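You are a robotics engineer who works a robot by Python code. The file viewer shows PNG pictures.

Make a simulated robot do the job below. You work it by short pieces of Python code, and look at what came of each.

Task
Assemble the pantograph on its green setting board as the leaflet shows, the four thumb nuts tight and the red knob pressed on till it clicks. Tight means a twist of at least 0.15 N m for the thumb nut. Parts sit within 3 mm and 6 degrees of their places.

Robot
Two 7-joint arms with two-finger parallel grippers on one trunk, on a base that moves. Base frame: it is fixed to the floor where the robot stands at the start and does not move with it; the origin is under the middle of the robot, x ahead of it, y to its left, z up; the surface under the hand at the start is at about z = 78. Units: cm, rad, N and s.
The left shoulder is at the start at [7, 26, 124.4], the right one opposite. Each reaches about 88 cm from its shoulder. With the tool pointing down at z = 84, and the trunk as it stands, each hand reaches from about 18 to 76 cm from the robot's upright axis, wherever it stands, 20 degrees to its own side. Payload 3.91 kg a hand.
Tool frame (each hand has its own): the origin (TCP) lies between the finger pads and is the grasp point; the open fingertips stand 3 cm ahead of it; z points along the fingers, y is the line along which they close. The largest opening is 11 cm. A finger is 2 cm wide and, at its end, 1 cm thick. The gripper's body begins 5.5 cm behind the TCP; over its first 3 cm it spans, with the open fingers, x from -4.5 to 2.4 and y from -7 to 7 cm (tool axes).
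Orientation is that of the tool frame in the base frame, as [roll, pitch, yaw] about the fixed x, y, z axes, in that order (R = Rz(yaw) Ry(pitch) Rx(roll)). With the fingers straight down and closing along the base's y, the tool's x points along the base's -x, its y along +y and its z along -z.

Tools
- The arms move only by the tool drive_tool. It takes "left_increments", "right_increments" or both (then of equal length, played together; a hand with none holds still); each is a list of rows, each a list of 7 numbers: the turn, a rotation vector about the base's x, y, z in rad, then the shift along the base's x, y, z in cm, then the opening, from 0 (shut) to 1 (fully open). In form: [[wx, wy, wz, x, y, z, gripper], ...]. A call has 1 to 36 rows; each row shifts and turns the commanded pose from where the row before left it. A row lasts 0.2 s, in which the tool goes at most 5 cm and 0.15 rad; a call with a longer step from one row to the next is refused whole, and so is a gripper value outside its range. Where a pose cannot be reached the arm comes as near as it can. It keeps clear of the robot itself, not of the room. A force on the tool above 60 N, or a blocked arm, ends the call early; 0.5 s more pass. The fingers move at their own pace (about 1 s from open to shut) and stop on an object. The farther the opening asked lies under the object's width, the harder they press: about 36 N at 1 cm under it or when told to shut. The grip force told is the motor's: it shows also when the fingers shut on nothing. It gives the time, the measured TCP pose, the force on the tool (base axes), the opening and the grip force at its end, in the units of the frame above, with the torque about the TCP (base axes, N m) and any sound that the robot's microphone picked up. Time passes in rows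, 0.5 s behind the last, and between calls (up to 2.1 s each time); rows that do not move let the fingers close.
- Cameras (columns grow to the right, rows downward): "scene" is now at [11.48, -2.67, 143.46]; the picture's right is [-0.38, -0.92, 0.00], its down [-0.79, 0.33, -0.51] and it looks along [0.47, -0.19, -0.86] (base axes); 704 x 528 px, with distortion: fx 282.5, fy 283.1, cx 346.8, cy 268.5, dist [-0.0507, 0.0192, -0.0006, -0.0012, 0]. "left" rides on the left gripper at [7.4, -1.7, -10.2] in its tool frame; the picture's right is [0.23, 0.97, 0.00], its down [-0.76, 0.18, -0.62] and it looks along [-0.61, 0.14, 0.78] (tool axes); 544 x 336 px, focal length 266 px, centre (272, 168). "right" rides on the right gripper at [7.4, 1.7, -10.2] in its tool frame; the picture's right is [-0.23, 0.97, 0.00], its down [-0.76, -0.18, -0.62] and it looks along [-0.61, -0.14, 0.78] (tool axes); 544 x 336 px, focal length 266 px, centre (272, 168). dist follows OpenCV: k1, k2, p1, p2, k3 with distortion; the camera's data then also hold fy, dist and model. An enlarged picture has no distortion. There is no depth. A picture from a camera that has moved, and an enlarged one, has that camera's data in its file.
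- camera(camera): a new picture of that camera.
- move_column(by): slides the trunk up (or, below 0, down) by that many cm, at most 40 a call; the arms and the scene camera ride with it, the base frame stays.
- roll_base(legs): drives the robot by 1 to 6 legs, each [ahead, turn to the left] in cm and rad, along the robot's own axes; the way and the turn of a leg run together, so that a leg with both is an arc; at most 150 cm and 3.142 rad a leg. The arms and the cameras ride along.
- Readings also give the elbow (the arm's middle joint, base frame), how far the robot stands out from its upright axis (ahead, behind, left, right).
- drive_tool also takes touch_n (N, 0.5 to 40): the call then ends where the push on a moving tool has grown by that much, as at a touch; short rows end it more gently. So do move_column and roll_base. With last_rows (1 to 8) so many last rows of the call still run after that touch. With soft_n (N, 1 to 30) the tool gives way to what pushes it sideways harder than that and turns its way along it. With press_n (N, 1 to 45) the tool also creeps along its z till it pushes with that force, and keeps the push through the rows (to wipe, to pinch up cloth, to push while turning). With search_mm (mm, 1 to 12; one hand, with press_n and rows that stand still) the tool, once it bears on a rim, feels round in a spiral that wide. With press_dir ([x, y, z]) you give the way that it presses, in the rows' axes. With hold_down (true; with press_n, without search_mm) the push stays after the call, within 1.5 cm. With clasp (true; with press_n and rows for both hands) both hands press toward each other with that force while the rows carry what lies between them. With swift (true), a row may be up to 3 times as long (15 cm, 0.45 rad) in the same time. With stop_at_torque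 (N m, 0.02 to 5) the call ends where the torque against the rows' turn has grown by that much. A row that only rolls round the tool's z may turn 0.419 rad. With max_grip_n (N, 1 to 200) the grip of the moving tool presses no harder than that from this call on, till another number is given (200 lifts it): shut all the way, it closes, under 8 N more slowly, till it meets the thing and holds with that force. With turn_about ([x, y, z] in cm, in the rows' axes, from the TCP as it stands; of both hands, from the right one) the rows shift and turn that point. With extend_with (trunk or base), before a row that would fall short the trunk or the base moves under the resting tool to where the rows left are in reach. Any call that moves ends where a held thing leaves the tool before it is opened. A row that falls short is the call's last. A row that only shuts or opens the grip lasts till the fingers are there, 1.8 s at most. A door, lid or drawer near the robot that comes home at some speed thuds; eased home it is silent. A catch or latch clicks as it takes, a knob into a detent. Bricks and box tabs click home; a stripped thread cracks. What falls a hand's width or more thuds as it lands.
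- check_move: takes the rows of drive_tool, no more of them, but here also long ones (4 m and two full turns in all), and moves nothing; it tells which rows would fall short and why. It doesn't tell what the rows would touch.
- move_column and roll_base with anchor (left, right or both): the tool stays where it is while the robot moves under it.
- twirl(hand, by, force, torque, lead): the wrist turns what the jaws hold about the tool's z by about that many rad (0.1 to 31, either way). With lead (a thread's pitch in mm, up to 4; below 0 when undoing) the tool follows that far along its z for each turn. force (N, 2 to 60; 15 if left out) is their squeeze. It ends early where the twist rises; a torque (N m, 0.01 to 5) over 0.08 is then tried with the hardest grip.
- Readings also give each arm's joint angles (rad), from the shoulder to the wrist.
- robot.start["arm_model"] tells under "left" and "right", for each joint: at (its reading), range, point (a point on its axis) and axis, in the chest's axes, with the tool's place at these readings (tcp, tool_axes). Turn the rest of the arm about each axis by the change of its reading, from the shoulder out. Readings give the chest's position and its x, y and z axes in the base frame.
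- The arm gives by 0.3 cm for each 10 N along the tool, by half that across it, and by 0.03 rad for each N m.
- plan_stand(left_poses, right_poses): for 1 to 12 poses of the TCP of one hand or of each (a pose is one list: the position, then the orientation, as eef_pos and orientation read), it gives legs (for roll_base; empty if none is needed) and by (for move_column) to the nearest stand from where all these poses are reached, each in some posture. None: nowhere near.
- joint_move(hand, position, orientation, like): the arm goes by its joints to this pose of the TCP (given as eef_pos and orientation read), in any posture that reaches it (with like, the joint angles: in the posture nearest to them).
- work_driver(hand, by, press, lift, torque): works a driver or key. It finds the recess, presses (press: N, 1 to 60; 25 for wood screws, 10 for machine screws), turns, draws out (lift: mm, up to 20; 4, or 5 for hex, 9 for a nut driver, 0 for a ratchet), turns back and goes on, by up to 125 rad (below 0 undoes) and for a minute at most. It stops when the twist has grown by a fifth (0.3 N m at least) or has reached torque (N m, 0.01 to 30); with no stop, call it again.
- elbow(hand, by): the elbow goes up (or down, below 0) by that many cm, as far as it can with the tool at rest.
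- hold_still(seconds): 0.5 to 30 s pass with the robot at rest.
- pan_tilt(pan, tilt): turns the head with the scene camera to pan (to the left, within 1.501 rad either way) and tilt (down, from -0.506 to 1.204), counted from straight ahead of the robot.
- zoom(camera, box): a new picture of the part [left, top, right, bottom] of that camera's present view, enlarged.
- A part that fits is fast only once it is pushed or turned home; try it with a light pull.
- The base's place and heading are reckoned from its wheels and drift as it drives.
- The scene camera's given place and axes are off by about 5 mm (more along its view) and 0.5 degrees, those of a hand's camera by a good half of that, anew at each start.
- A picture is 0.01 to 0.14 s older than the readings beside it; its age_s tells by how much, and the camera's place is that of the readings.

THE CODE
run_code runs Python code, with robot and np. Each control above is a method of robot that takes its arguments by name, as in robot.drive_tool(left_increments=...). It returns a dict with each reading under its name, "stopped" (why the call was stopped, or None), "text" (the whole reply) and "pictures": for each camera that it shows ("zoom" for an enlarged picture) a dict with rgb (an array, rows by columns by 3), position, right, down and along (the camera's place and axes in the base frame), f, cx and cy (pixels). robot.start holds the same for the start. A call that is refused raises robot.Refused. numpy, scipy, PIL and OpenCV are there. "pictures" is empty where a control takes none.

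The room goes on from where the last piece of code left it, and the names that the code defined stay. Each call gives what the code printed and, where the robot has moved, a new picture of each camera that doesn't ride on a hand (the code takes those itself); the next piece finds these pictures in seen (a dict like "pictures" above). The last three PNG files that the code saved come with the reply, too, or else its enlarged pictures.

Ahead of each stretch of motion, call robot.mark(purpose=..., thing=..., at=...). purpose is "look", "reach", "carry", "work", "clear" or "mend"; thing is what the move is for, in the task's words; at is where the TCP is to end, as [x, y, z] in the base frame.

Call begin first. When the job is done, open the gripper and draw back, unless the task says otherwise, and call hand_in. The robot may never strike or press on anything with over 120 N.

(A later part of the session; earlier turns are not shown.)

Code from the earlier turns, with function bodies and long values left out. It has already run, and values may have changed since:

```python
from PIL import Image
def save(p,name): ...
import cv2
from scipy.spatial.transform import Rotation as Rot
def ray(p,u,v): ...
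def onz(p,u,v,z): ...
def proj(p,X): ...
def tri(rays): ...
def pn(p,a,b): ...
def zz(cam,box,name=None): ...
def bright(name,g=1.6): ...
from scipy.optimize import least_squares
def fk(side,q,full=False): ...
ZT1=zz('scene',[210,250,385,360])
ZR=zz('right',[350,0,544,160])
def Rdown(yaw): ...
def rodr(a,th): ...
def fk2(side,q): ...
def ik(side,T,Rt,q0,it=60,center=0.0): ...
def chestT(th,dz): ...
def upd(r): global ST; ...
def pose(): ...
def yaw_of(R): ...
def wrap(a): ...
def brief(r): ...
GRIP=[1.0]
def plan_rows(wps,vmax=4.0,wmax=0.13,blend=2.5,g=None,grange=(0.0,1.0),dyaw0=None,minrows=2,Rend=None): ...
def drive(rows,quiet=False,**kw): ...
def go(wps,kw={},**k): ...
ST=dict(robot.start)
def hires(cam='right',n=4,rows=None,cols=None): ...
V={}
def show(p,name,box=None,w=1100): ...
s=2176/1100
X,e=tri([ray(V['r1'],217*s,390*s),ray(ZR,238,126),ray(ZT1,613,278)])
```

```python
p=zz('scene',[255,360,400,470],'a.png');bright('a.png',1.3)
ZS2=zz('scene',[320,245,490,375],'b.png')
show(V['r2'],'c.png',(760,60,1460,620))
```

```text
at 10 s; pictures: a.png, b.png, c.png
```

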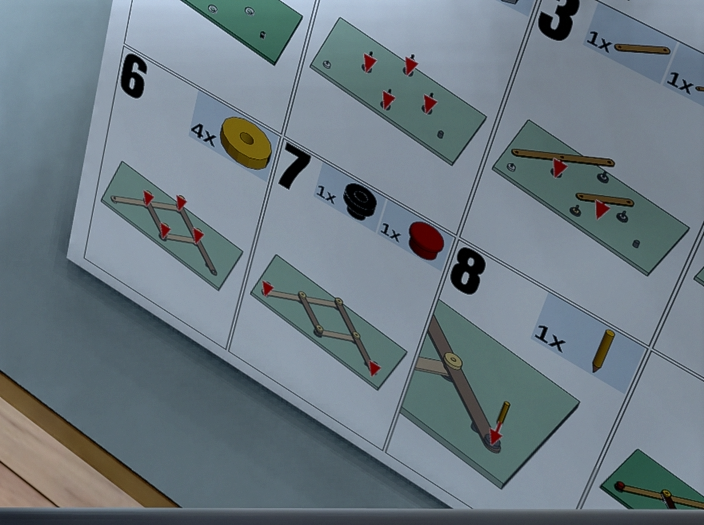

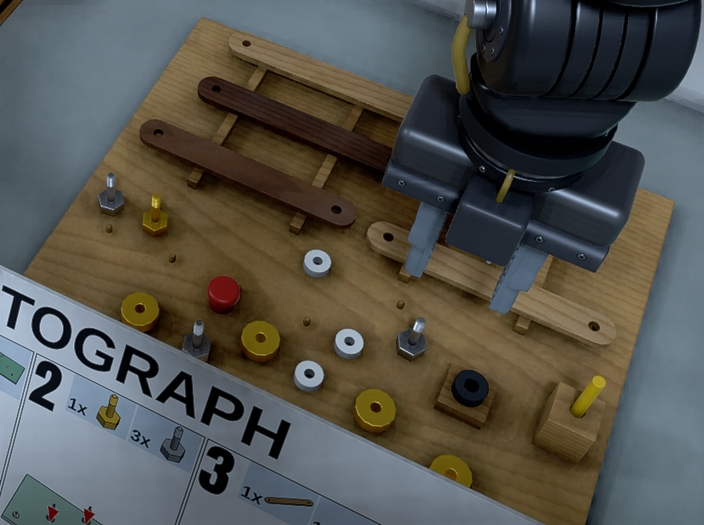

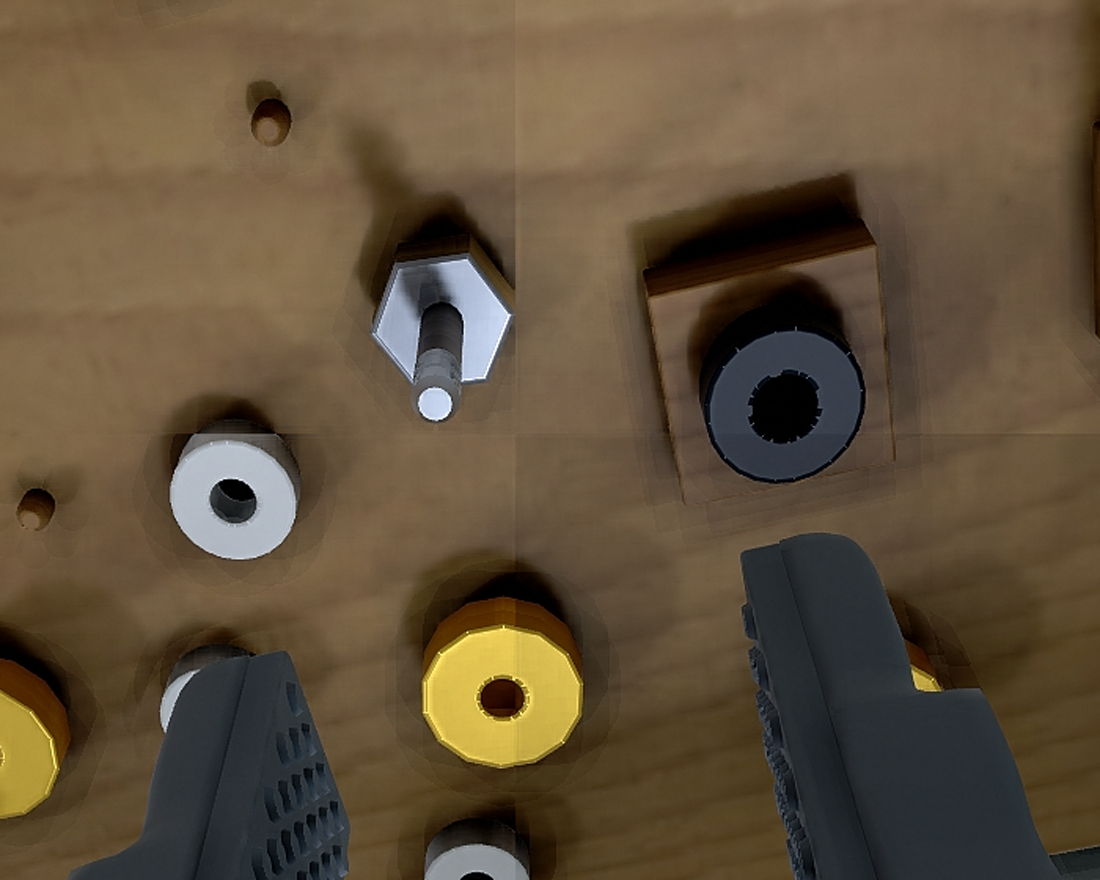

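```python
from scipy import ndimage as ndi
def samp(p,X):
    sh=X.shape[:-1];uv=proj(p,X.reshape(-1,3))-0.5
    out=np.stack([ndi.map_coordinates(p['rgb'][:,:,c],[uv[:,1],uv[:,0]],order=1,output=float) for c in range(3)],-1)
    return out.reshape(*sh,3)
def rect(p,c,half=1.6,n=200):
    g=(np.arange(n)+0.5)/n*2*half-half
    X=np.zeros((n,n,3));X[...,0]=c[0]-g[:,None];X[...,1]=c[1]-g[None,:];X[...,2]=c[2]
    return samp(p,X).clip(0,255).astype(np.uint8)   # up=+x, left=+y
def rpix(c,X,half,n):
    X=np.atleast_2d(X);return np.c_[(c[1]-X[:,1]+half)/(2*half)*n-0.5,(c[0]-X[:,0]+half)/(2*half)*n-0.5]
def fitcirc(p,c,r0,w=0.3,sign=0,fixr=False,it=3,ang=None):
    c=np.array(c,float);r=r0
    a=np.linspace(0,2*np.pi,72,endpoint=False) if ang is None else np.radians(np.linspace(ang[0],ang[1],48))
    U=np.c_[np.cos(a),np.sin(a),0*a]
    for k in range(it):
        ww=w*r0*(1 if k==0 else 0.6)
        rr=np.linspace(r-ww,r+ww,61)
        I=samp(p,c+U[:,None,:]*rr[None,:,None])
        G=ndi.gaussian_filter1d(I,2.0,axis=1,order=1)
        G=np.linalg.norm(G,axis=2) if sign==0 else sign*G.mean(2)
        j=G[:,2:-2].argmax(1)+2;ii=np.arange(len(a))
        g0,g1,g2=G[ii,j-1],G[ii,j],G[ii,j+1];off=np.clip(0.5*(g0-g2)/np.minimum(g0-2*g1+g2,-1e-6),-1,1)
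        E=c[:2]+U[:,:2]*(rr[j]+off*(rr[1]-rr[0]))[:,None]
        f=lambda x:(np.linalg.norm(E-x[:2],axis=1)-(r0 if fixr else x[2]))
        s_=least_squares(f,[c[0],c[1],r],loss='cauchy',f_scale=0.008)
        c[:2]=s_.x[:2];r=r0 if fixr else s_.x[2]
    res=np.abs(f(s_.x))
    return c,r,float((res<0.015).mean())
def tile(p,c,circles=(),half=1.6,n=200,label='',polys=(),gain=1.0):
    im=np.ascontiguousarray(np.clip(rect(p,c,half,n)*float(gain),0,255).astype(np.uint8))
    for cc,r in circles:
        a=np.linspace(0,2*np.pi,24,endpoint=False)
        for u,v in rpix(c,np.array(cc)[:2]+r*np.c_[np.cos(a),np.sin(a)],half,n):
            if 0<=round(u)<n and 0<=round(v)<n: cv2.circle(im,(int(round(u)),int(round(v))),1 if n>250 else 0,(255,0,255),-1)
    for P in polys:
        cv2.polylines(im,[np.round(rpix(c,P,half,n)*16).astype(np.int32)],True,(255,0,255),1,cv2.LINE_AA,4)
    cv2.putText(im,label,(2,12),cv2.FONT_HERSHEY_SIMPLEX,0.4,(255,255,255),1)
    return im
def mosaic(ts,name,cols=6):
    n=ts[0].shape;ts=ts+[np.zeros(n,np.uint8)]*((-len(ts))%cols)
    Image.fromarray(np.vstack([np.hstack(ts[i:i+cols]) for i in range(0,len(ts),cols)])).save(name)
# rough pixel guesses (in the 1100-px wide displays)
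g_r2={'w1':(326,106),'w2':(459,191),'w4':(537,315),'n2':(546,254),'n3':(377,272),'n4':(253,331),'b1':(524,160),'b2':(317,354),'b3':(10,270),'bb':(82,254),'bush':(636,161),'pen':(849,163)}
g_r1={'w1':(70,420),'w2':(174,426),'w3':(214,463),'n1':(326,416),'n2':(251,441),'b1':(142,421),'pen':(216,391),'sl_R':(116,208),'sl_L':(12,369),'anchor':(615,88)}
g_l0={'w1':(560,523),'w2':(482,405),'w3':(531,331),'w4':(464,200),'n1':(263,217),'n2':(412,302),'n3':(623,371),'n4':(833,367),'b1':(374,465),'b2':(733,361),'b3':(921,578),'bb':(841,561),'bush':(274,380),'sl_L':(463,586),'sd_R':(549,609),'sd_L':(846,662),'ld_M':(487,699),'ld_L':(767,746),'ld_R':(184,649),'ll_R':(186,733),'ll_M':(470,777),'ll_L':(734,819)}
G={'r2':{k:(u*2176/1100,v*2176/1100) for k,(u,v) in g_r2.items()},'r1':{k:(u*2176/1100,v*2176/1100) for k,(u,v) in g_r1.items()},'l0':{k:(480+u*1120/1100,v*1120/1100) for k,(u,v) in g_l0.items()}}
G['r0']={k:tuple(proj(V['r0'],onz(ZR,u,v,80))[0]) for k,(u,v) in {'w1':(454,90),'w2':(408,35),'b1':(373,88),'pen':(239,126),'bush':(297,71),'sl_L':(398,153),'sd_R':(453,145),'ld_M':(407,219),'ll_M':(393,274)}.items()}
G['r0']['anchor']=(939*1200/1100,80+165*1200/1100)
def spec(k):
    if k[0]=='w':return 79.7,0.34,1
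    if k[0]=='n':return 79.7,0.32,1
    if k=='bush':return 80.8,0.42,1
    if k[0]=='b':return 82.3,0.21,-1
    if k=='pen':return 86.1,0.34,0
    if k=='anchor':return 81.5,0.2,-1
    if k=='ld_R':return 80.5,0.6,0
    return 80.5,0.33,1
OBS={};ts=[]
for vn in G:
    for k,uv in G[vn].items():
        z,r0,sg=spec(k);c=onz(V[vn],*uv,z)
        c2,r2,q=fitcirc(V[vn],c,r0,w=0.45,sign=sg)
        OBS[(vn,k)]=(proj(V[vn],c2)[0],q)
        ts.append(tile(V[vn],c2,[(c2,r2)],half=0.75,n=120,label=f'{vn} {k} {r2:.2f} {q:.1f}'))
mosaic(ts,'a.png',9)
```

```text
at 10 s; pictures: a.png
```

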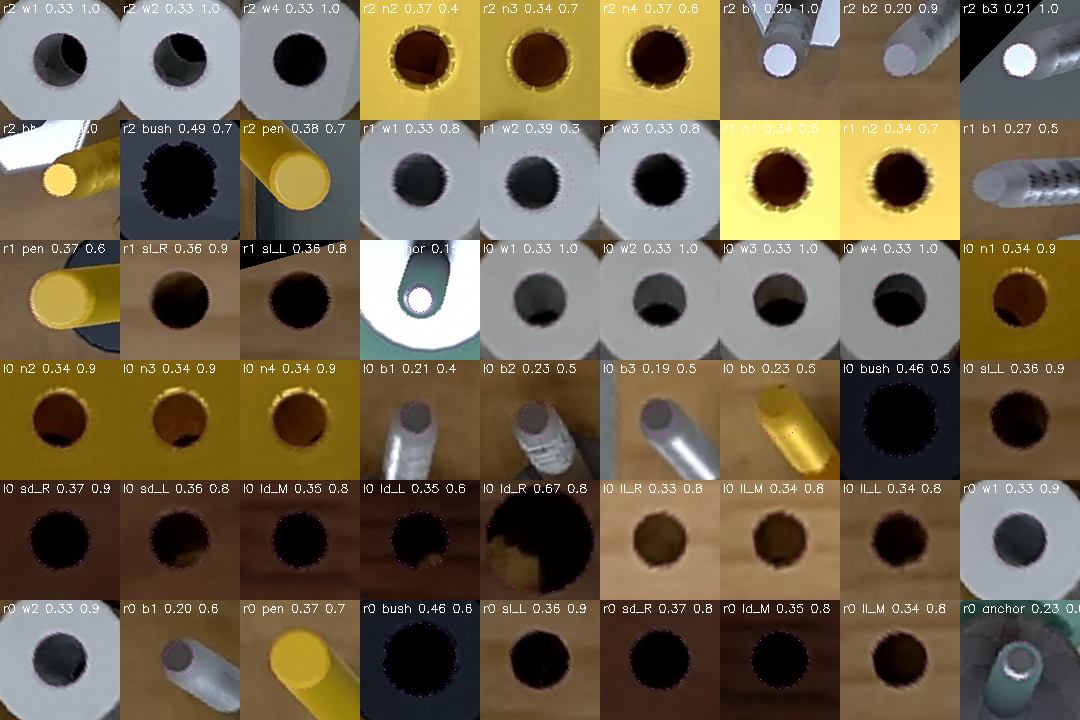

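```python
def camR(p): return np.array([p['right'],p['down'],p['along']]).T
for vn in ('r0','r1','r2'):
    p=V[vn];print(vn,p['Rt'].T@(p['position']-p['tcp']),Rot.from_matrix(p['Rt'].T@camR(p)).as_rotvec().round(4).tolist())
def fixobs(vn,k,du,dv,q=0.6,half=0.75,n=120):
    c=onz(V[vn],*OBS[(vn,k)][0],spec(k)[0]);c=c+np.array([-dv,-du,0])*2*half/n
    OBS[(vn,k)]=(proj(V[vn],c)[0],q)
fixobs('r1','w2',-7,3);fixobs('r1','b1',-31,6);fixobs('l0','b1',-5,-3);fixobs('l0','b2',-5,-1);fixobs('l0','b3',-3,-4);fixobs('l0','bb',-4,-10)
PRE={'r0','r1','l0'}
CAL={'r':np.zeros(7),'l':np.zeros(7),'s':np.zeros(7),'pre':np.zeros(3)};VN={}
def corr(p,d,pre=None,vn=None):
    R=Rot.from_matrix(camR(p)).as_matrix();o=np.array(p['position'])+R@d[:3];R=R@Rot.from_rotvec(d[3:6]).as_matrix()
    if vn is not None:
        Rn=Rot.from_rotvec(vn[3:]).as_matrix();t=p.get('tcp',o);o=t+Rn@(o-t)+vn[:3];R=Rn@R
    if pre is not None:
        Rz=rodr(np.array([0,0,1.]),pre[2]);o=Rz@o+np.r_[pre[:2],0];R=Rz@R
    q=dict(p);q.update(position=o,right=R[:,0],down=R[:,1],along=R[:,2],f=p['f']*(1+d[6]));return q
def cv(vn,noise=True):
    if isinstance(vn,dict): return corr(vn,CAL['r'])
    return corr(V[vn],CAL[vn[0]],CAL['pre'] if vn in PRE else None,VN.get(vn) if noise else None)
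PT={}
ZGROUP={'w':['w1','w2','w3','w4'],'n':['n1','n2','n3','n4'],'b':['b1','b2','b3','bb'],'bar':['sl_R','sl_L','sd_R','sd_L','ld_M','ld_L','ld_R','ll_R','ll_M','ll_L']}
ZPRIOR={}
def ba(st=0.015,sr=0.0007,verbose=True):
    O=[(vn,k,uv,q) for (vn,k),(uv,q) in OBS.items() if q>=0.45]
    keys=sorted({k for _,k,_,_ in O});vns=sorted({v for v,_,_,_ in O})
    for k in keys:
        if k not in PT:
            vn,_,uv,_=[o for o in O if o[1]==k][0];PT[k]=onz(cv(vn),*uv,ZPRIOR.get(k,(spec(k)[0],))[0])
    x0=np.r_[CAL['r'],CAL['l'],CAL['s'],CAL['pre'],np.concatenate([VN.get(v,np.zeros(6)) for v in vns]),np.concatenate([PT[k] for k in keys])]
    byv={v:[(keys.index(k),uv,q) for vn,k,uv,q in O if vn==v] for v in vns}
    byv={v:(np.array([a[0] for a in l]),np.array([a[1] for a in l]),np.array([a[2] for a in l])) for v,l in byv.items()}
    sc=np.r_[[0.3]*3,[0.005]*3,0.001]
    def unpack(x):
        return dict(r=x[:7],l=x[7:14],s=x[14:21],pre=x[21:24]),x[24:24+6*len(vns)].reshape(-1,6),x[24+6*len(vns):].reshape(-1,3)
    def f(x,raw=False):
        C,N,P=unpack(x);res=[];rw={}
        for i,v in enumerate(vns):
            p=corr({k:V[v][k] for k in V[v] if k!='rgb'},C[v[0]],C['pre'] if v in PRE else None,N[i]);idx,uv,q=byv[v]
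            e=(proj(p,P[idx])-uv)*1064.4/p['f'];rw[v]=e
            e=e/(0.6+3*(1-q))[:,None];n=np.linalg.norm(e,axis=1,keepdims=True)+1e-9
            res.append((e*np.sqrt(np.log1p((n/2)**2))*2/n).ravel())
        if raw:return rw
        res+=[C['r']/sc,C['l']/sc,C['s']/(sc*1.7),C['pre']/np.array([.5,.5,.01]),(N/np.r_[[st]*3,[sr]*3]).ravel()]
        for g in ZGROUP.values():
            z=np.array([P[keys.index(k),2] for k in g if k in keys])
            if len(z)>1:res.append((z-z.mean())/0.01)
        res.append(np.array([(P[i,2]-ZPRIOR[k][0])/ZPRIOR[k][1] if k in ZPRIOR else (P[i,2]-81)/20 for i,k in enumerate(keys)]))
        return np.concatenate(res)
    s_=least_squares(f,x0,x_scale='jac',max_nfev=40)
    C,N,P=unpack(s_.x);CAL.update({k:v.copy() for k,v in C.items()})
    for v,n in zip(vns,N):VN[v]=n.copy()
    for k,x in zip(keys,P):PT[k]=x.copy()
    cov=np.linalg.pinv(s_.jac.T@s_.jac);sd=np.sqrt(np.diag(cov))
    global PSD;PSD=dict(zip(keys,unpack(sd)[2]))
    if verbose:
        print('cost',s_.cost,'n',len(O));print('cal r',CAL['r'].round(4).tolist(),'+-',sd[:7].round(4).tolist());print('pre',CAL['pre'])
        for v,e in f(s_.x,True).items():
            n=np.linalg.norm(e,axis=1);print(v,'rms %.2f'%np.sqrt((n**2).mean()),'noise',VN[v][:3],(VN[v][3:]*1000).round(1),[(keys[i],round(float(a),1)) for i,a in zip(byv[v][0],n) if a>2.5])
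ba()
for k in PT:print(k,PT[k],PSD[k])
```

```text
r0 [  7.342   1.652 -10.516] [-0.477, -0.6028, 1.7247]
r1 [  7.372   1.738 -10.238] [-0.4807, -0.6051, 1.7236]
r2 [  7.557   1.783 -10.297] [-0.4789, -0.6013, 1.7229]
cost 2.5911855562417405 n 53
cal r [-0.1026, -0.0814, 0.087, -0.0022, 0.0004, 0.0022, 0.0] +- [0.0661, 0.1598, 0.1786, 0.0025, 0.0024, 0.003, 0.001]
pre [ 0.106 -0.099 -0.003]
l0 rms 0.55 noise [ 0. -0.  0.] [0. 0. 0.] []
r0 rms 0.48 noise [-0. -0. -0.] [ 0.  -0.  -0.1] []
r1 rms 0.32 noise [0.    0.    0.003] [ 0.1 -0.   0. ] []
r2 rms 0.23 noise [-0.     0.    -0.003] [-0.1 -0.   0. ] []
anchor [ 46.113 -23.069  82.493] [0.149 0.147 0.314]
b1 [49.819  6.228 82.606] [0.051 0.045 0.282]
b2 [42.792 18.263 82.607] [0.083 0.101 0.282]
b3 [49.976 28.699 82.607] [0.099 0.149 0.282]
bb [49.978 25.144 82.606] [0.089 0.133 0.282]
bush [48.157  2.01  80.803] [0.06  0.049 0.294]
ld_L [62.296 26.465 80.288] [0.181 0.178 0.297]
ld_M [62.394 12.47  80.289] [0.106 0.092 0.297]
ld_R [62.52  -1.536 80.288] [0.126 0.1   0.297]
ll_L [67.675 26.46  80.288] [0.196 0.176 0.297]
ll_M [67.757 12.463 80.289] [0.132 0.106 0.297]
ll_R [67.888 -1.533 80.288] [0.148 0.113 0.297]
n1 [42.52   1.249 80.01 ] [0.079 0.06  0.291]
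n2 [44.296  6.663 80.009] [0.069 0.055 0.291]
n3 [45.115 14.826 80.01 ] [0.072 0.081 0.291]
n4 [43.132 22.613 80.01 ] [0.094 0.123 0.291]
pen [48.842 -3.879 86.204] [0.065 0.065 0.258]
sd_L [56.429 28.321 80.288] [0.145 0.174 0.297]
sd_R [56.539 14.321 80.289] [0.086 0.087 0.296]
sl_L [56.188 10.365 80.288] [0.068 0.07  0.296]
sl_R [56.291 -3.614 80.288] [0.07  0.088 0.297]
w1 [52.569 13.933 79.496] [0.058 0.077 0.296]
w2 [47.989  9.782 79.498] [0.053 0.055 0.295]
w3 [44.631 11.156 79.497] [0.067 0.066 0.296]
w4 [40.548  7.942 79.497] [0.081 0.055 0.295]
at 10 s; pictures: none, as the robot has not moved
```

```python
def crop(p,box,sc=2,gain=1.0):
    a=p['rgb'][box[1]:box[3],box[0]:box[2]].astype(float)*gain
    return cv2.resize(a.clip(0,255).astype(np.uint8),None,fx=sc,fy=sc,interpolation=cv2.INTER_CUBIC)
Image.fromarray(np.hstack([crop(V['r0'],(560,490,810,790),2),crop(V['r0'],(1470,310,1720,610),2)])).save('a.png')
Image.fromarray(np.hstack([crop(V['r2'],(800,440,1050,740),2,1.6),crop(V['r2'],(1180,370,1430,670),2,1.6)])).save('b.png')
```

```text
at 10 s; pictures: a.png, b.png
```

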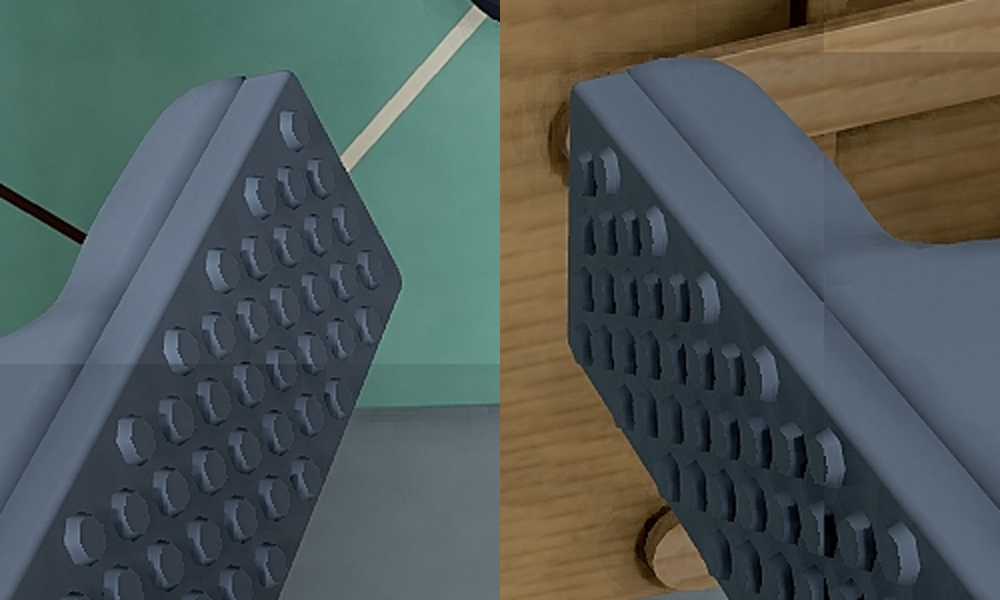

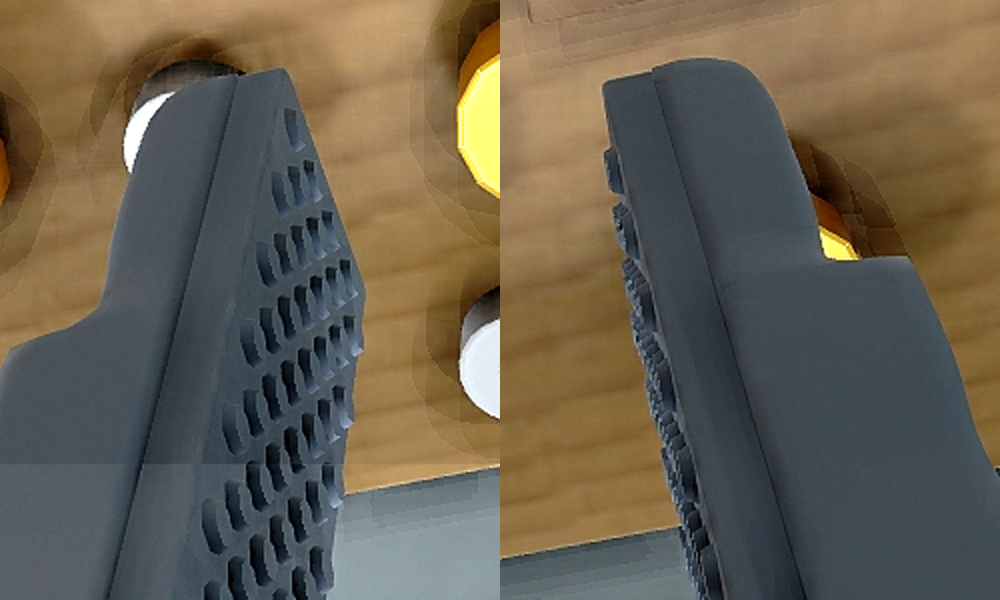

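```python
MS=[]
def logm(p): MS.append(np.r_[p['Rt'].T@(p['position']-p['tcp']),Rot.from_matrix(p['Rt'].T@camR(p)).as_rotvec()])
for vn in ('r0','r1','r2'): logm(V[vn])
def mount():
    m=np.mean(MS,0);return m[:3],Rot.from_rotvec(m[3:]).as_matrix()
def toolpose(p):
    t,R=mount();Rt=Rot.from_matrix(camR(p)).as_matrix()@R.T
    return np.array(p['position'])-Rt@t,Rt
def intool(p):
    """calibrated camera expressed in the tool frame"""
    t,R=mount();q={k:v for k,v in p.items()};q.update(position=t,right=R[:,0],down=R[:,1],along=R[:,2]);return corr(q,CAL['r'])
c=intool(V['r0']);print(c['position'],c['along'],c['right'])
def sh(r_,dy): return (r_[0]+np.array([0,dy,0]),r_[1])
print('Lfront',tri([sh(ray(c,705,525),5.5),sh(ray(c,943.5,474),1.935)]))
print('Lrear',tri([sh(ray(c,761,631),5.5),sh(ray(c,983,586.5),1.935)]))
print('Rfront',tri([sh(ray(c,1506,352.5),-5.5),sh(ray(c,1231.5,411),-1.935)]))
print('front sym',tri([sh(ray(c,705,525),5.5),sh(ray(c,1506,352.5),-5.5)]),tri([sh(ray(c,943.5,474),1.935),sh(ray(c,1231.5,411),-1.935)]))
print('rear sym',tri([sh(ray(c,761,631),5.5),sh(ray(c,1504.5,481),-5.5)]))
o,d=ray(c,1180+(905-500)/2,370+257/2);print('step outer',o+d*(1.0-o[0])/d[0])
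o,d=ray(c,1180+(828-500)/2,370+260/2);print('step inner',o+d*(1.0-o[0])/d[0])
# hexagon fits
def hexP(c,af,th): a=th+np.arange(6)*np.pi/3;return np.array(c[:2])+af/np.sqrt(3)*np.c_[np.cos(a),np.sin(a)]
ts=[]
for k in ('b1','b2','b3','bb'):
    for vn in ('r2','l0'):
        cc=np.r_[PT[k][:2],79.5];ts.append(tile(cv(vn),cc,[(cc,0.3),(cc,0.98)],half=1.4,n=270,label=vn+k))
mosaic(ts,'a.png',4)
```

```text
[  7.456   1.627 -10.231] [-0.609 -0.142  0.78 ] [-0.229  0.973 -0.002]
Lfront (array([1.044, 0.032, 2.943]), [np.float64(0.0034721081193174108), np.float64(0.0034721081193168518)])
Lrear (array([-0.897,  0.014,  2.97 ]), [np.float64(0.002107176693171788), np.float64(0.002107176693171679)])
Rfront (array([0.994, 0.171, 3.05 ]), [np.float64(0.0050144860738363444), np.float64(0.005014486073835511)])
front sym (array([1.106, 0.1  , 2.816]), [np.float64(0.0033350022741900427), np.float64(0.0033350022741896763)]) (array([1.262, 0.151, 2.499]), [np.float64(0.004907572419557367), np.float64(0.004907572419557942)])
rear sym (array([-0.786,  0.101,  2.815]), [np.float64(0.012976654826381873), np.float64(0.01297665482638128)])
step outer [1.    3.474 0.144]
step inner [1.    3.076 0.273]
at 10 s; pictures: a.png
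```

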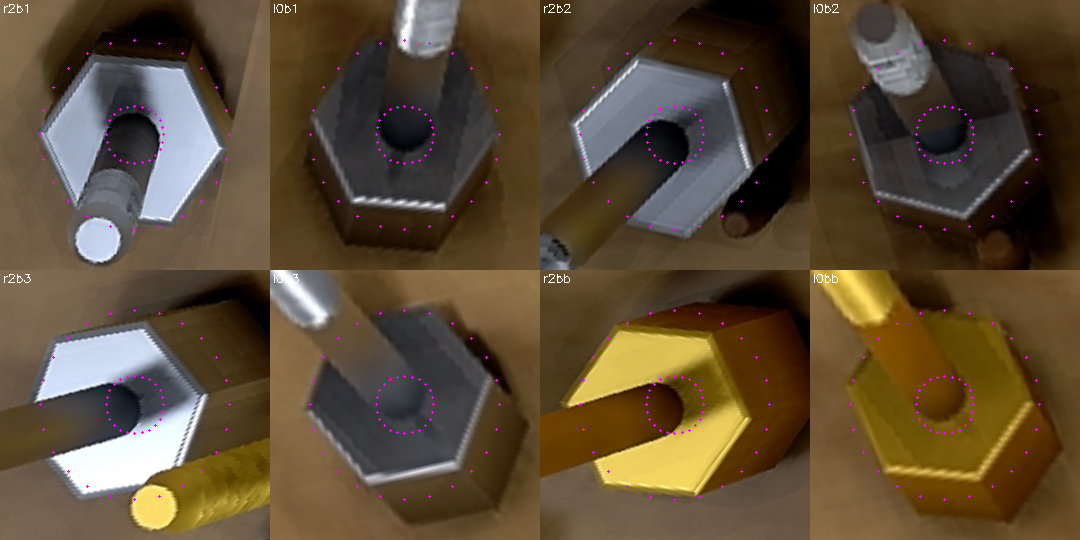

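```python
FOBS=[((705,525),1,-1,11.0),((943.5,474),1,-1,3.87),((761,631),-1,-1,11.0),((983,586.5),-1,-1,3.87),((1506,352.5),1,1,11.0),((1231.5,411),1,1,3.87),((1504.5,481),-1,1,11.0)]
TOFF=np.zeros(3)
def intool(p):
    t,R=mount();q=dict(p);q.update(position=t-TOFF,right=R[:,0],down=R[:,1],along=R[:,2]);return corr(q,CAL['r'])
def toolpose(p):
    t,R=mount();Rt=Rot.from_matrix(camR(p)).as_matrix()@R.T
    return np.array(p['position'])-Rt@(t-TOFF),Rt
def fitfingers():
    global TOFF
    TOFF=np.zeros(3);c=intool({k:v for k,v in V['r0'].items() if k!='rgb'})
    def f(x):
        return np.concatenate([proj(c,x[:3]+np.array([sx*x[3],sy*(op/2+x[4]),2.97]))[0]-uv for uv,sx,sy,op in FOBS]+[[(x[3]-0.97)/0.03,(x[4]-0.03)/0.03]])
    s_=least_squares(f,[0,0,0,0.97,0.03]);TOFF=s_.x[:3].copy();print('TOFF',s_.x,'res',np.abs(s_.fun).max().round(1))
fitfingers()
def fithex(p,c,af,th,w=0.12,sign=0,fixaf=False,edges=range(6)):
    x=np.array([c[0],c[1],af,th]);z=c[2]
    for k in range(3):
        ww=w*(1 if k==0 else 0.6);E=[];K=[]
        for e in edges:
            a=x[3]+np.pi/6+e*np.pi/3;n=np.array([np.cos(a),np.sin(a),0]);t=np.array([-n[1],n[0],0])
            ss=np.linspace(-0.38,0.38,14)*x[2]/np.sqrt(3);rr=x[2]/2+np.linspace(-ww,ww,49)
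            X=np.r_[x[:2],z]+ss[:,None,None]*t+rr[None,:,None]*n
            Gd=ndi.gaussian_filter1d(samp(p,X),2.0,axis=1,order=1);Gd=np.linalg.norm(Gd,axis=2) if sign==0 else sign*Gd.mean(2)
            j=Gd.argmax(1);E+=list(X[np.arange(len(ss)),j,:2]);K+=[e]*len(ss)
        E=np.array(E);K=np.array(K)
        def f(y):
            a=y[3]+np.pi/6+K*np.pi/3;return (E[:,0]-y[0])*np.cos(a)+(E[:,1]-y[1])*np.sin(a)-(af if fixaf else y[2])/2
        x=least_squares(f,x,loss='cauchy',f_scale=0.012).x
        if fixaf:x[2]=af
    return np.r_[x[:2],z],x[2],x[3],float((np.abs(f(x))<0.02).mean())
ts=[];HEX={}
for k,th in (('b1',24.6),('b2',10),('b3',35),('bb',20)):
    best=None
    for vn in ('r2','l0'):
        cc=np.r_[PT[k][:2],79.57]
        o=max([fithex(cv(vn),cc,1.65,np.radians(t)) for t in range(0,60,10)],key=lambda o:o[3]);print(k,vn,o[0],round(o[1],3),round(np.degrees(o[2])%60,1),o[3])
        ts.append(tile(cv(vn),cc,polys=[hexP(*o[:3])],half=1.4,n=240,label=vn+k))
SK={'j1':(753,360),'brass':(478,164),'j3':(351,373)}
for k,(u,v) in SK.items():
    cc=onz(cv('r0'),u*1200/1100,80+v*1200/1100,80.0);print(k,cc)
    ts.append(tile(cv('r0'),cc,half=2.0,n=240,label=k,gain=2.5))
mosaic(ts,'a.png',4)
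```

```text
TOFF [0.067 0.086 0.009 0.96  0.069] res 1.3
b1 r2 [49.772  6.24  79.57 ] 1.574 25.5 0.7976190476190477
b1 l0 [49.894  6.235 79.57 ] 1.707 25.8 0.6785714285714286
b2 r2 [42.699 18.333 79.57 ] 1.666 14.3 0.6785714285714286
b2 l0 [42.845 18.297 79.57 ] 1.688 14.9 0.6190476190476191
b3 r2 [49.929 28.846 79.57 ] 1.574 39.0 0.8095238095238095
b3 l0 [50.097 28.746 79.57 ] 1.646 39.7 0.7857142857142857
bb r2 [49.95  25.232 79.57 ] 1.631 24.7 0.6309523809523809
bb l0 [50.06  25.174 79.57 ] 1.7 24.8 0.6547619047619048
j1 [ 53.76 -34.94  80.  ]
brass [ 42.123 -42.857  80.   ]
j3 [ 49.744 -54.677  80.   ]
at 10 s; pictures: a.png
```

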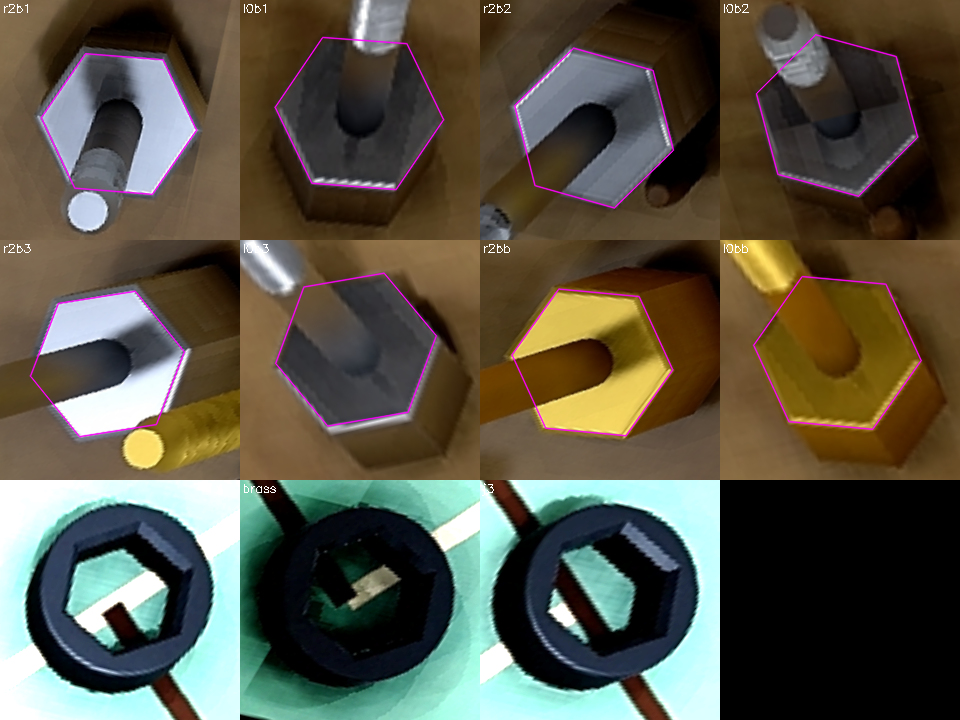

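```python
CUR={}
def sync():
    p=robot.camera(camera='right')['pictures']['right']
    p['tcp']=np.array(ST['right_eef_pos'],float);p['Rt']=Rot.from_euler('xyz',ST['right_orientation']).as_matrix()
    logm(p);CUR['p']=p;return p
def pose(): return toolpose(CUR['p'])
def drive(rows,quiet=False,**kw):
    r=upd(robot.drive_tool(right_increments=rows,**kw));GRIP[0]=rows[-1][6];sync()
    if not quiet: brief(r)
    return r
CUR['p']=V['r2']
print(pose()[0],yaw_of(pose()[1]))
tgt=(PT['b1'][0],PT['b1'][1],86.2,0.0);print(tgt)
r=go([tgt],g=2.0/11,vmax=3)
print(ST['right_eef_pos'],ST['right_orientation'],MS[-1])
V['r3']=hires('right',rows=(0,1,2));show(V['r3'],'a.png',(0,0,2176,1008))
```

```text
[49.331  5.211 92.109] 0.014288998761480352
(np.float64(49.818604387654204), np.float64(6.2276657860746365), 86.2, 0.0)
t 10.6 pos [49.789  6.151 86.231] yaw 0.0017 tilt [-0.006  0.003] F [-0.1, -0.3, -0.5] T [0.0, 0.04, 0.01] open 1.97 gf 0.1 elb [56.34, -13.29, 123.44] stopped None
   >> right joints allow a turn about the tool's z of: [2.618, -3.491]
[49.7, 6.14, 86.25] [3.136, 0.003, 0.003] [  7.444   1.6   -10.344  -0.478  -0.603   1.726]
at 11 s; pictures: scene, a.png
```

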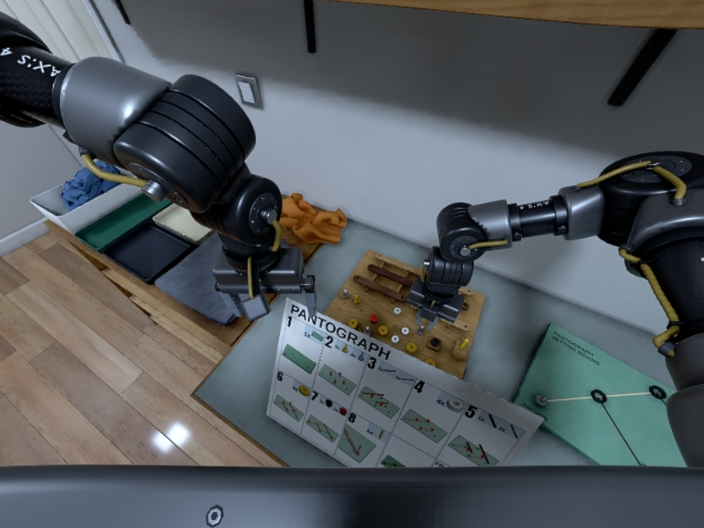

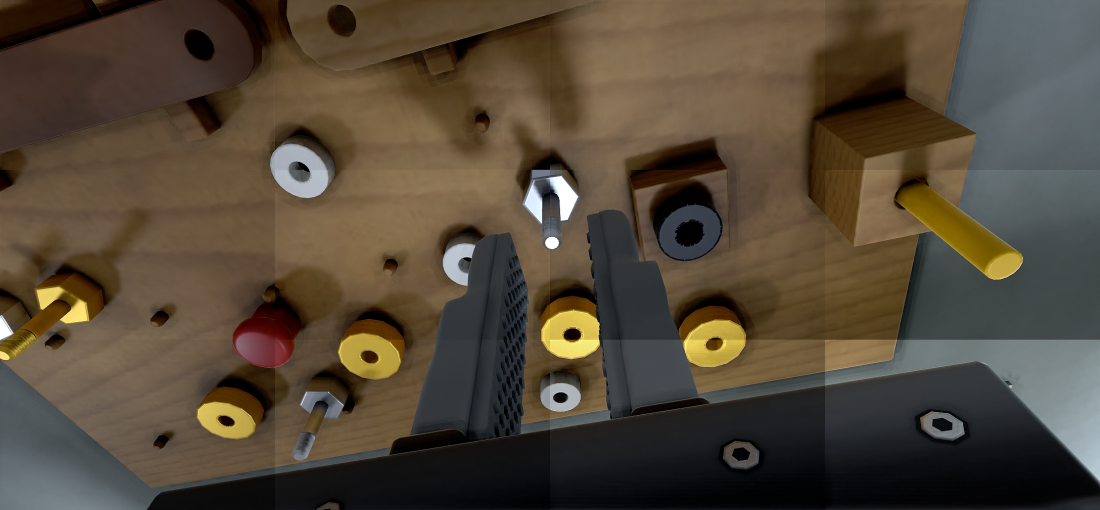

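```python
RAD={}
def addobs(vn,keys,name='a.png',half=0.75,n=120,cols=9,w=0.45,extra=[]):
    p=cv(vn);ts=[]
    for k in keys:
        z,r0,sg=spec(k);r0,sg=RAD.get(k,(r0,sg))
        c2,r2,q=fitcirc(p,PT[k],r0,w=w,sign=sg)
        OBS[(vn,k)]=(proj(p,c2)[0],q)
        print(k,(c2-PT[k])[:2],round(r2,3),round(q,2),end=' | ')
        ts.append(tile(p,c2,[(c2,r2)],half=half,n=n,label=f'{k} {r2:.2f} {q:.1f}'))
    print();mosaic(ts+extra,name,min(cols,len(ts+extra)))
RAD['anchor']=(0.15,-1);RAD['pen']=(0.38,0);RAD['bush']=(0.47,1)
addobs('r3',['w1','w4','n1','n2','n3','n4','b1','b2','bush','pen','sl_L','sd_R'])
ba();fitfingers()
print(PT['b1'],PSD['b1'],pose()[0])
```

```text
w1 [-0.012  0.005] 0.336 0.99 | w4 [0.056 0.023] 0.33 1.0 | n1 [0.051 0.056] 0.332 1.0 | n2 [0.035 0.022] 0.333 0.96 | n3 [ 0.029 -0.008] 0.335 0.82 | n4 [ 0.045 -0.039] 0.337 0.71 | b1 [0.004 0.032] 0.199 1.0 | b2 [ 0.05 -0.04] 0.197 0.86 | bush [0.016 0.045] 0.486 0.67 | pen [-0.007  0.075] 0.343 0.68 | sl_L [-0.007  0.014] 0.36 0.85 | sd_R [-0.02   0.011] 0.377 0.82 | 
cost 6.023503507762885 n 65
cal r [-0.1325, -0.1742, 0.0593, -0.0035, 0.0015, 0.0026, 0.0001] +- [0.0571, 0.1522, 0.1747, 0.0018, 0.0022, 0.0028, 0.001]
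pre [ 0.087 -0.187 -0.003]
l0 rms 0.57 noise [-0.  0.  0.] [0. 0. 0.] []
r0 rms 0.43 noise [-0.    -0.     0.001] [ 0.1 -0.  -0.1] []
r1 rms 0.33 noise [ 0. -0.  0.] [-0.  -0.1  0. ] []
r2 rms 0.51 noise [-0.006  0.013 -0.008] [-0.  -0.1 -0.1] []
r3 rms 0.38 noise [ 0.006 -0.013  0.006] [0.1 0.2 0.1] []
TOFF [0.147 0.058 0.041 0.961 0.069] res 1.3
[49.832  6.255 82.454] [0.046 0.04  0.236] [49.869  6.179 86.2  ]
at 11 s; pictures: a.png
```

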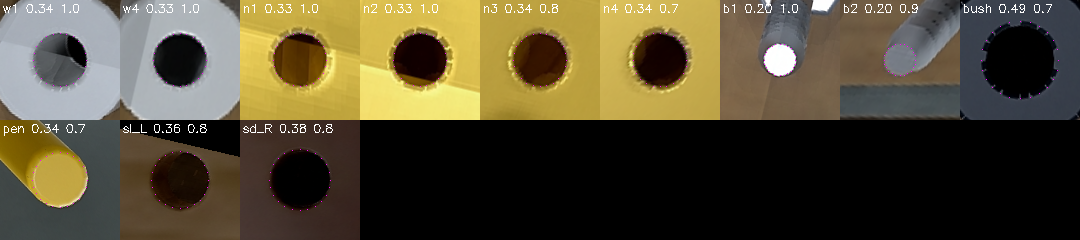

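```python
def ba(st=0.015,sr=0.0007,verbose=True,only=None):
    global PSD,TOFF
    O=[(vn,k,uv,q) for (vn,k),(uv,q) in OBS.items() if q>=0.45]
    keys=sorted({k for _,k,_,_ in O});vns=sorted({v for v,_,_,_ in O})
    for k in keys:
        if k not in PT:
            vn,_,uv,_=[o for o in O if o[1]==k][0];PT[k]=onz(cv(vn),*uv,ZPRIOR.get(k,(spec(k)[0],))[0])
    x0=np.r_[CAL['r'],CAL['l'],CAL['s'],CAL['pre'],TOFF,0.96,0.069,np.concatenate([VN.get(v,np.zeros(6)) for v in vns]),np.concatenate([PT[k] for k in keys])]
    byv={v:[(keys.index(k),uv,q) for vn,k,uv,q in O if vn==v] for v in vns}
    byv={v:(np.array([a[0] for a in l]),np.array([a[1] for a in l]),np.array([a[2] for a in l])) for v,l in byv.items()}
    sc=np.r_[[0.3]*3,[0.005]*3,0.001];VV={v:{k:V[v][k] for k in V[v] if k!='rgb'} for v in vns}
    mt,mR=mount();cm=dict(position=mt,right=mR[:,0],down=mR[:,1],along=mR[:,2],f=1064.4,cx=1088.,cy=672.)
    Fuv=np.array([o[0] for o in FOBS]);Fs=np.array([o[1:] for o in FOBS],float)
    nv=len(vns)
    def unpack(x):
        return dict(r=x[:7],l=x[7:14],s=x[14:21],pre=x[21:24]),x[29:29+6*nv].reshape(-1,6),x[29+6*nv:].reshape(-1,3)
    cache={}
    def f(x,raw=False):
        C,N,P=unpack(x);res=[];rw={}
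        for i,v in enumerate(vns):
            key=(v,C[v[0]].tobytes(),C['pre'].tobytes(),N[i].tobytes())
            if key not in cache: cache[key]=corr(VV[v],C[v[0]],C['pre'] if v in PRE else None,N[i])
            p=cache[key];idx,uv,q=byv[v]
            e=(proj(p,P[idx])-uv)*1064.4/p['f'];rw[v]=e
            e=e/(0.6+3*(1-q))[:,None];n=np.linalg.norm(e,axis=1,keepdims=True)+1e-9
            res.append((e*np.sqrt(np.log1p((n/2)**2))*2/n).ravel())
        if raw:return rw
        res+=[C['r']/sc,C['l']/sc,C['s']/(sc*1.7),C['pre']/np.array([.5,.5,.01]),(N/np.r_[[st]*3,[sr]*3]).ravel()]
        F=x[24:27]+np.c_[Fs[:,0]*x[27],Fs[:,1]*(Fs[:,2]/2+x[28]),np.full(len(Fs),2.97)]
        res+=[((proj(corr(cm,C['r']),F)-Fuv)/1.2).ravel(),x[24:27]/np.hypot(0.1/np.sqrt(len(MS)),np.array([0.02,0.01,0.04])),[(x[27]-0.97)/0.03,(x[28]-0.04)/0.04]]
        for g in ZGROUP.values():
            z=np.array([P[keys.index(k),2] for k in g if k in keys])
            if len(z)>1:res.append((z-z.mean())/0.01)
        res.append(np.array([(P[i,2]-ZPRIOR[k][0])/ZPRIOR[k][1] if k in ZPRIOR else (P[i,2]-81)/20 for i,k in enumerate(keys)]))
        return np.concatenate(res)
    s_=least_squares(f,x0,x_scale='jac',max_nfev=25)
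    C,N,P=unpack(s_.x);CAL.update({k:v.copy() for k,v in C.items()});TOFF=s_.x[24:27].copy()
    for v,n in zip(vns,N):VN[v]=n.copy()
    for k,x in zip(keys,P):PT[k]=x.copy()
    cov=np.linalg.pinv(s_.jac.T@s_.jac);sd=np.sqrt(np.diag(cov))
    PSD=dict(zip(keys,unpack(sd)[2]))
    if verbose:
        print('cost %.1f'%s_.cost,'n',len(O),'cal r',CAL['r'].round(4).tolist(),'+-',sd[:6].round(4).tolist(),'TOFF',s_.x[24:29])
        for v,e in f(s_.x,True).items():
            if only is not None and v not in only: continue
            n=np.linalg.norm(e,axis=1);print(v,'rms %.2f'%np.sqrt((n**2).mean()),'noise',VN[v][:3],(VN[v][3:]*1000).round(1),[(keys[i],round(float(a),1)) for i,a in zip(byv[v][0],n) if a>2.5])
ba(only=[]);print(PT['b1'],PSD['b1'],pose()[0])
def shut(g=0.0): return [[0,0,0,0,0,0,g]]
b=PT['b1'];rows=plan_rows([(b[0],b[1],b[2]+0.55,0.0)],vmax=1.5)
r=drive(rows+shut(),max_grip_n=20)
V['r4']=hires('right',rows=(0,1,2));show(V['r4'],'a.png',(700,200,1500,900),w=800)
```

```text
cost 9.5 n 65 cal r [-0.142, -0.0531, 0.0513, -0.0018, 0.0015, 0.0024, 0.0] +- [0.0433, 0.0624, 0.0684, 0.0016, 0.0013, 0.0012] TOFF [0.066 0.031 0.005 0.963 0.08 ]
[49.786  6.275 82.546] [0.039 0.033 0.096] [49.788  6.206 86.236]
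t 13.2 pos [49.679  6.365 83.127] yaw 0.0020 tilt [0.007 0.001] F [0.0, 0.5, 0.5] T [0.03, -0.02, 0.0] open 0.42 gf 22.2 elb [55.97, -13.21, 120.96] stopped None
   >> right joints allow a turn about the tool's z of: [2.793, -3.491]
at 13 s; pictures: scene, a.png
```

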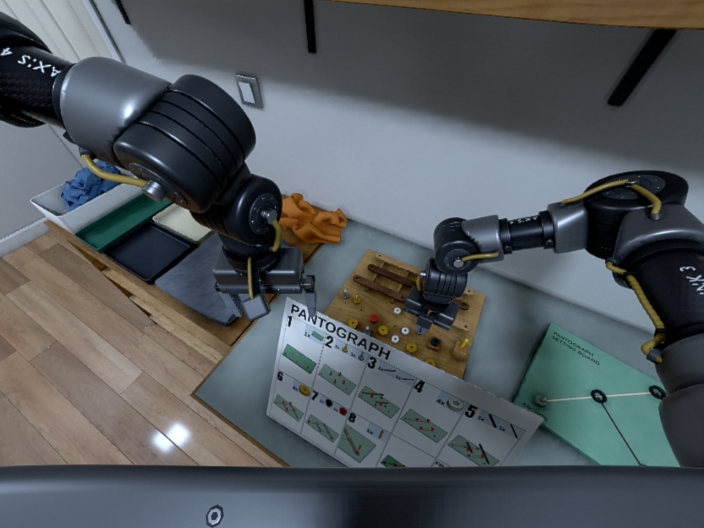

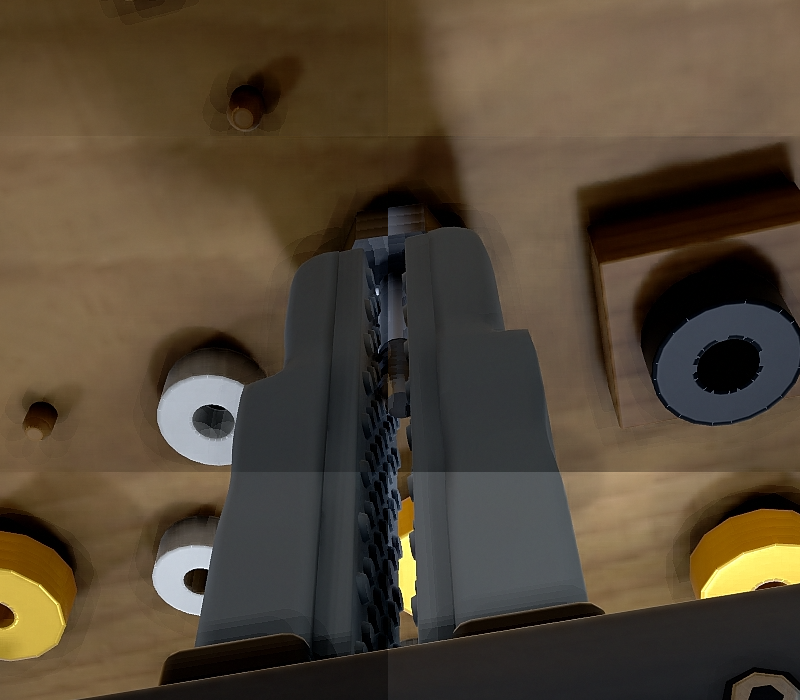

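```python
print(V['r3']['Rt'].T@(V['r3']['position']-V['r3']['tcp']),MS[3][:3])
def to_tool(X,p=None):
    t,R=toolpose(p or CUR['p']);return R.T@(np.array(X)-t)
HELD={'tip':to_tool(PT['b1']),'dyaw':np.radians(25.6)-yaw_of(pose()[1])};print(HELD)
addobs('r4',['w1','w2','n3','bush'],name='b.png')
c=intool(V['r4']);im=V['r4']['rgb'].copy()
a=np.linspace(0,2*np.pi,16,endpoint=False)
for u,v in proj(c,np.array([HELD['tip'][0],0,HELD['tip'][2]])+0.2*np.c_[np.cos(a),np.sin(a),0*a]): cv2.circle(im,(int(u),int(v)),0,(255,0,255),-1)
Image.fromarray(crop({'rgb':im},(1010,380,1190,650),3,1.8)).save('b.png')
LOG=[]
def drive(rows,quiet=False,**kw):
    p0,R0_=pose();A=np.array(rows);Rc=np.eye(3)
    for w in A[:,:3]:Rc=Rot.from_rotvec(w).as_matrix()@Rc
    r=upd(robot.drive_tool(right_increments=rows,**kw));GRIP[0]=rows[-1][6];sync()
    p1,R1=pose();e=np.r_[p1-p0-A[:,3:6].sum(0),Rot.from_matrix(R1@(Rc@R0_).T).as_rotvec()];LOG.append((A[:,3:6].sum(0),e,r['stopped']))
    if not quiet: brief(r);print('   actual-commanded step',e[:3],(e[3:]*1000).round(1))
    return r
SOCK_TH=np.radians(49.1)
yw=SOCK_TH-HELD['dyaw']
robot.mark(purpose='carry',thing='steel bolt',at=[53.8,-34.9,83.6])
r=go([(49.7,6.35,88.5,0.0),(56.5,-3,90,0.1),(55,-28,90,yw),(53.7,-34.9,88.8,yw)],blend=[3,6,6])
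V['r5']=hires('right',rows=(0,1,2));show(V['r5'],'a.png',(0,0,2176,1008))
```

```text
[  7.444   1.6   -10.344] [  7.444   1.6   -10.344]
{'tip': array([0.107, 0.094, 0.58 ]), 'dyaw': np.float64(0.4448113757585846)}
w1 [-0.074  0.126] 0.342 0.97 | w2 [-0.127  0.086] 0.34 0.97 | n3 [-0.16   0.148] 0.342 0.96 | bush [-0.126  0.001] 0.495 0.68 | 
t 16.8 pos [ 53.639 -35.054  88.758] yaw 0.4075 tilt [ 0.002 -0.002] F [0.1, -0.2, -0.7] T [-0.02, -0.02, 0.03] open 0.42 gf 22.6 elb [38.73, -51.47, 123.19] stopped None
   >> right joints allow a turn about the tool's z of: [4.014, -1.745]
   actual-commanded step [-0.061 -0.154 -0.042] [ 1.8 -1.7 -4.6]
at 17 s; pictures: scene, b.png, a.png
```

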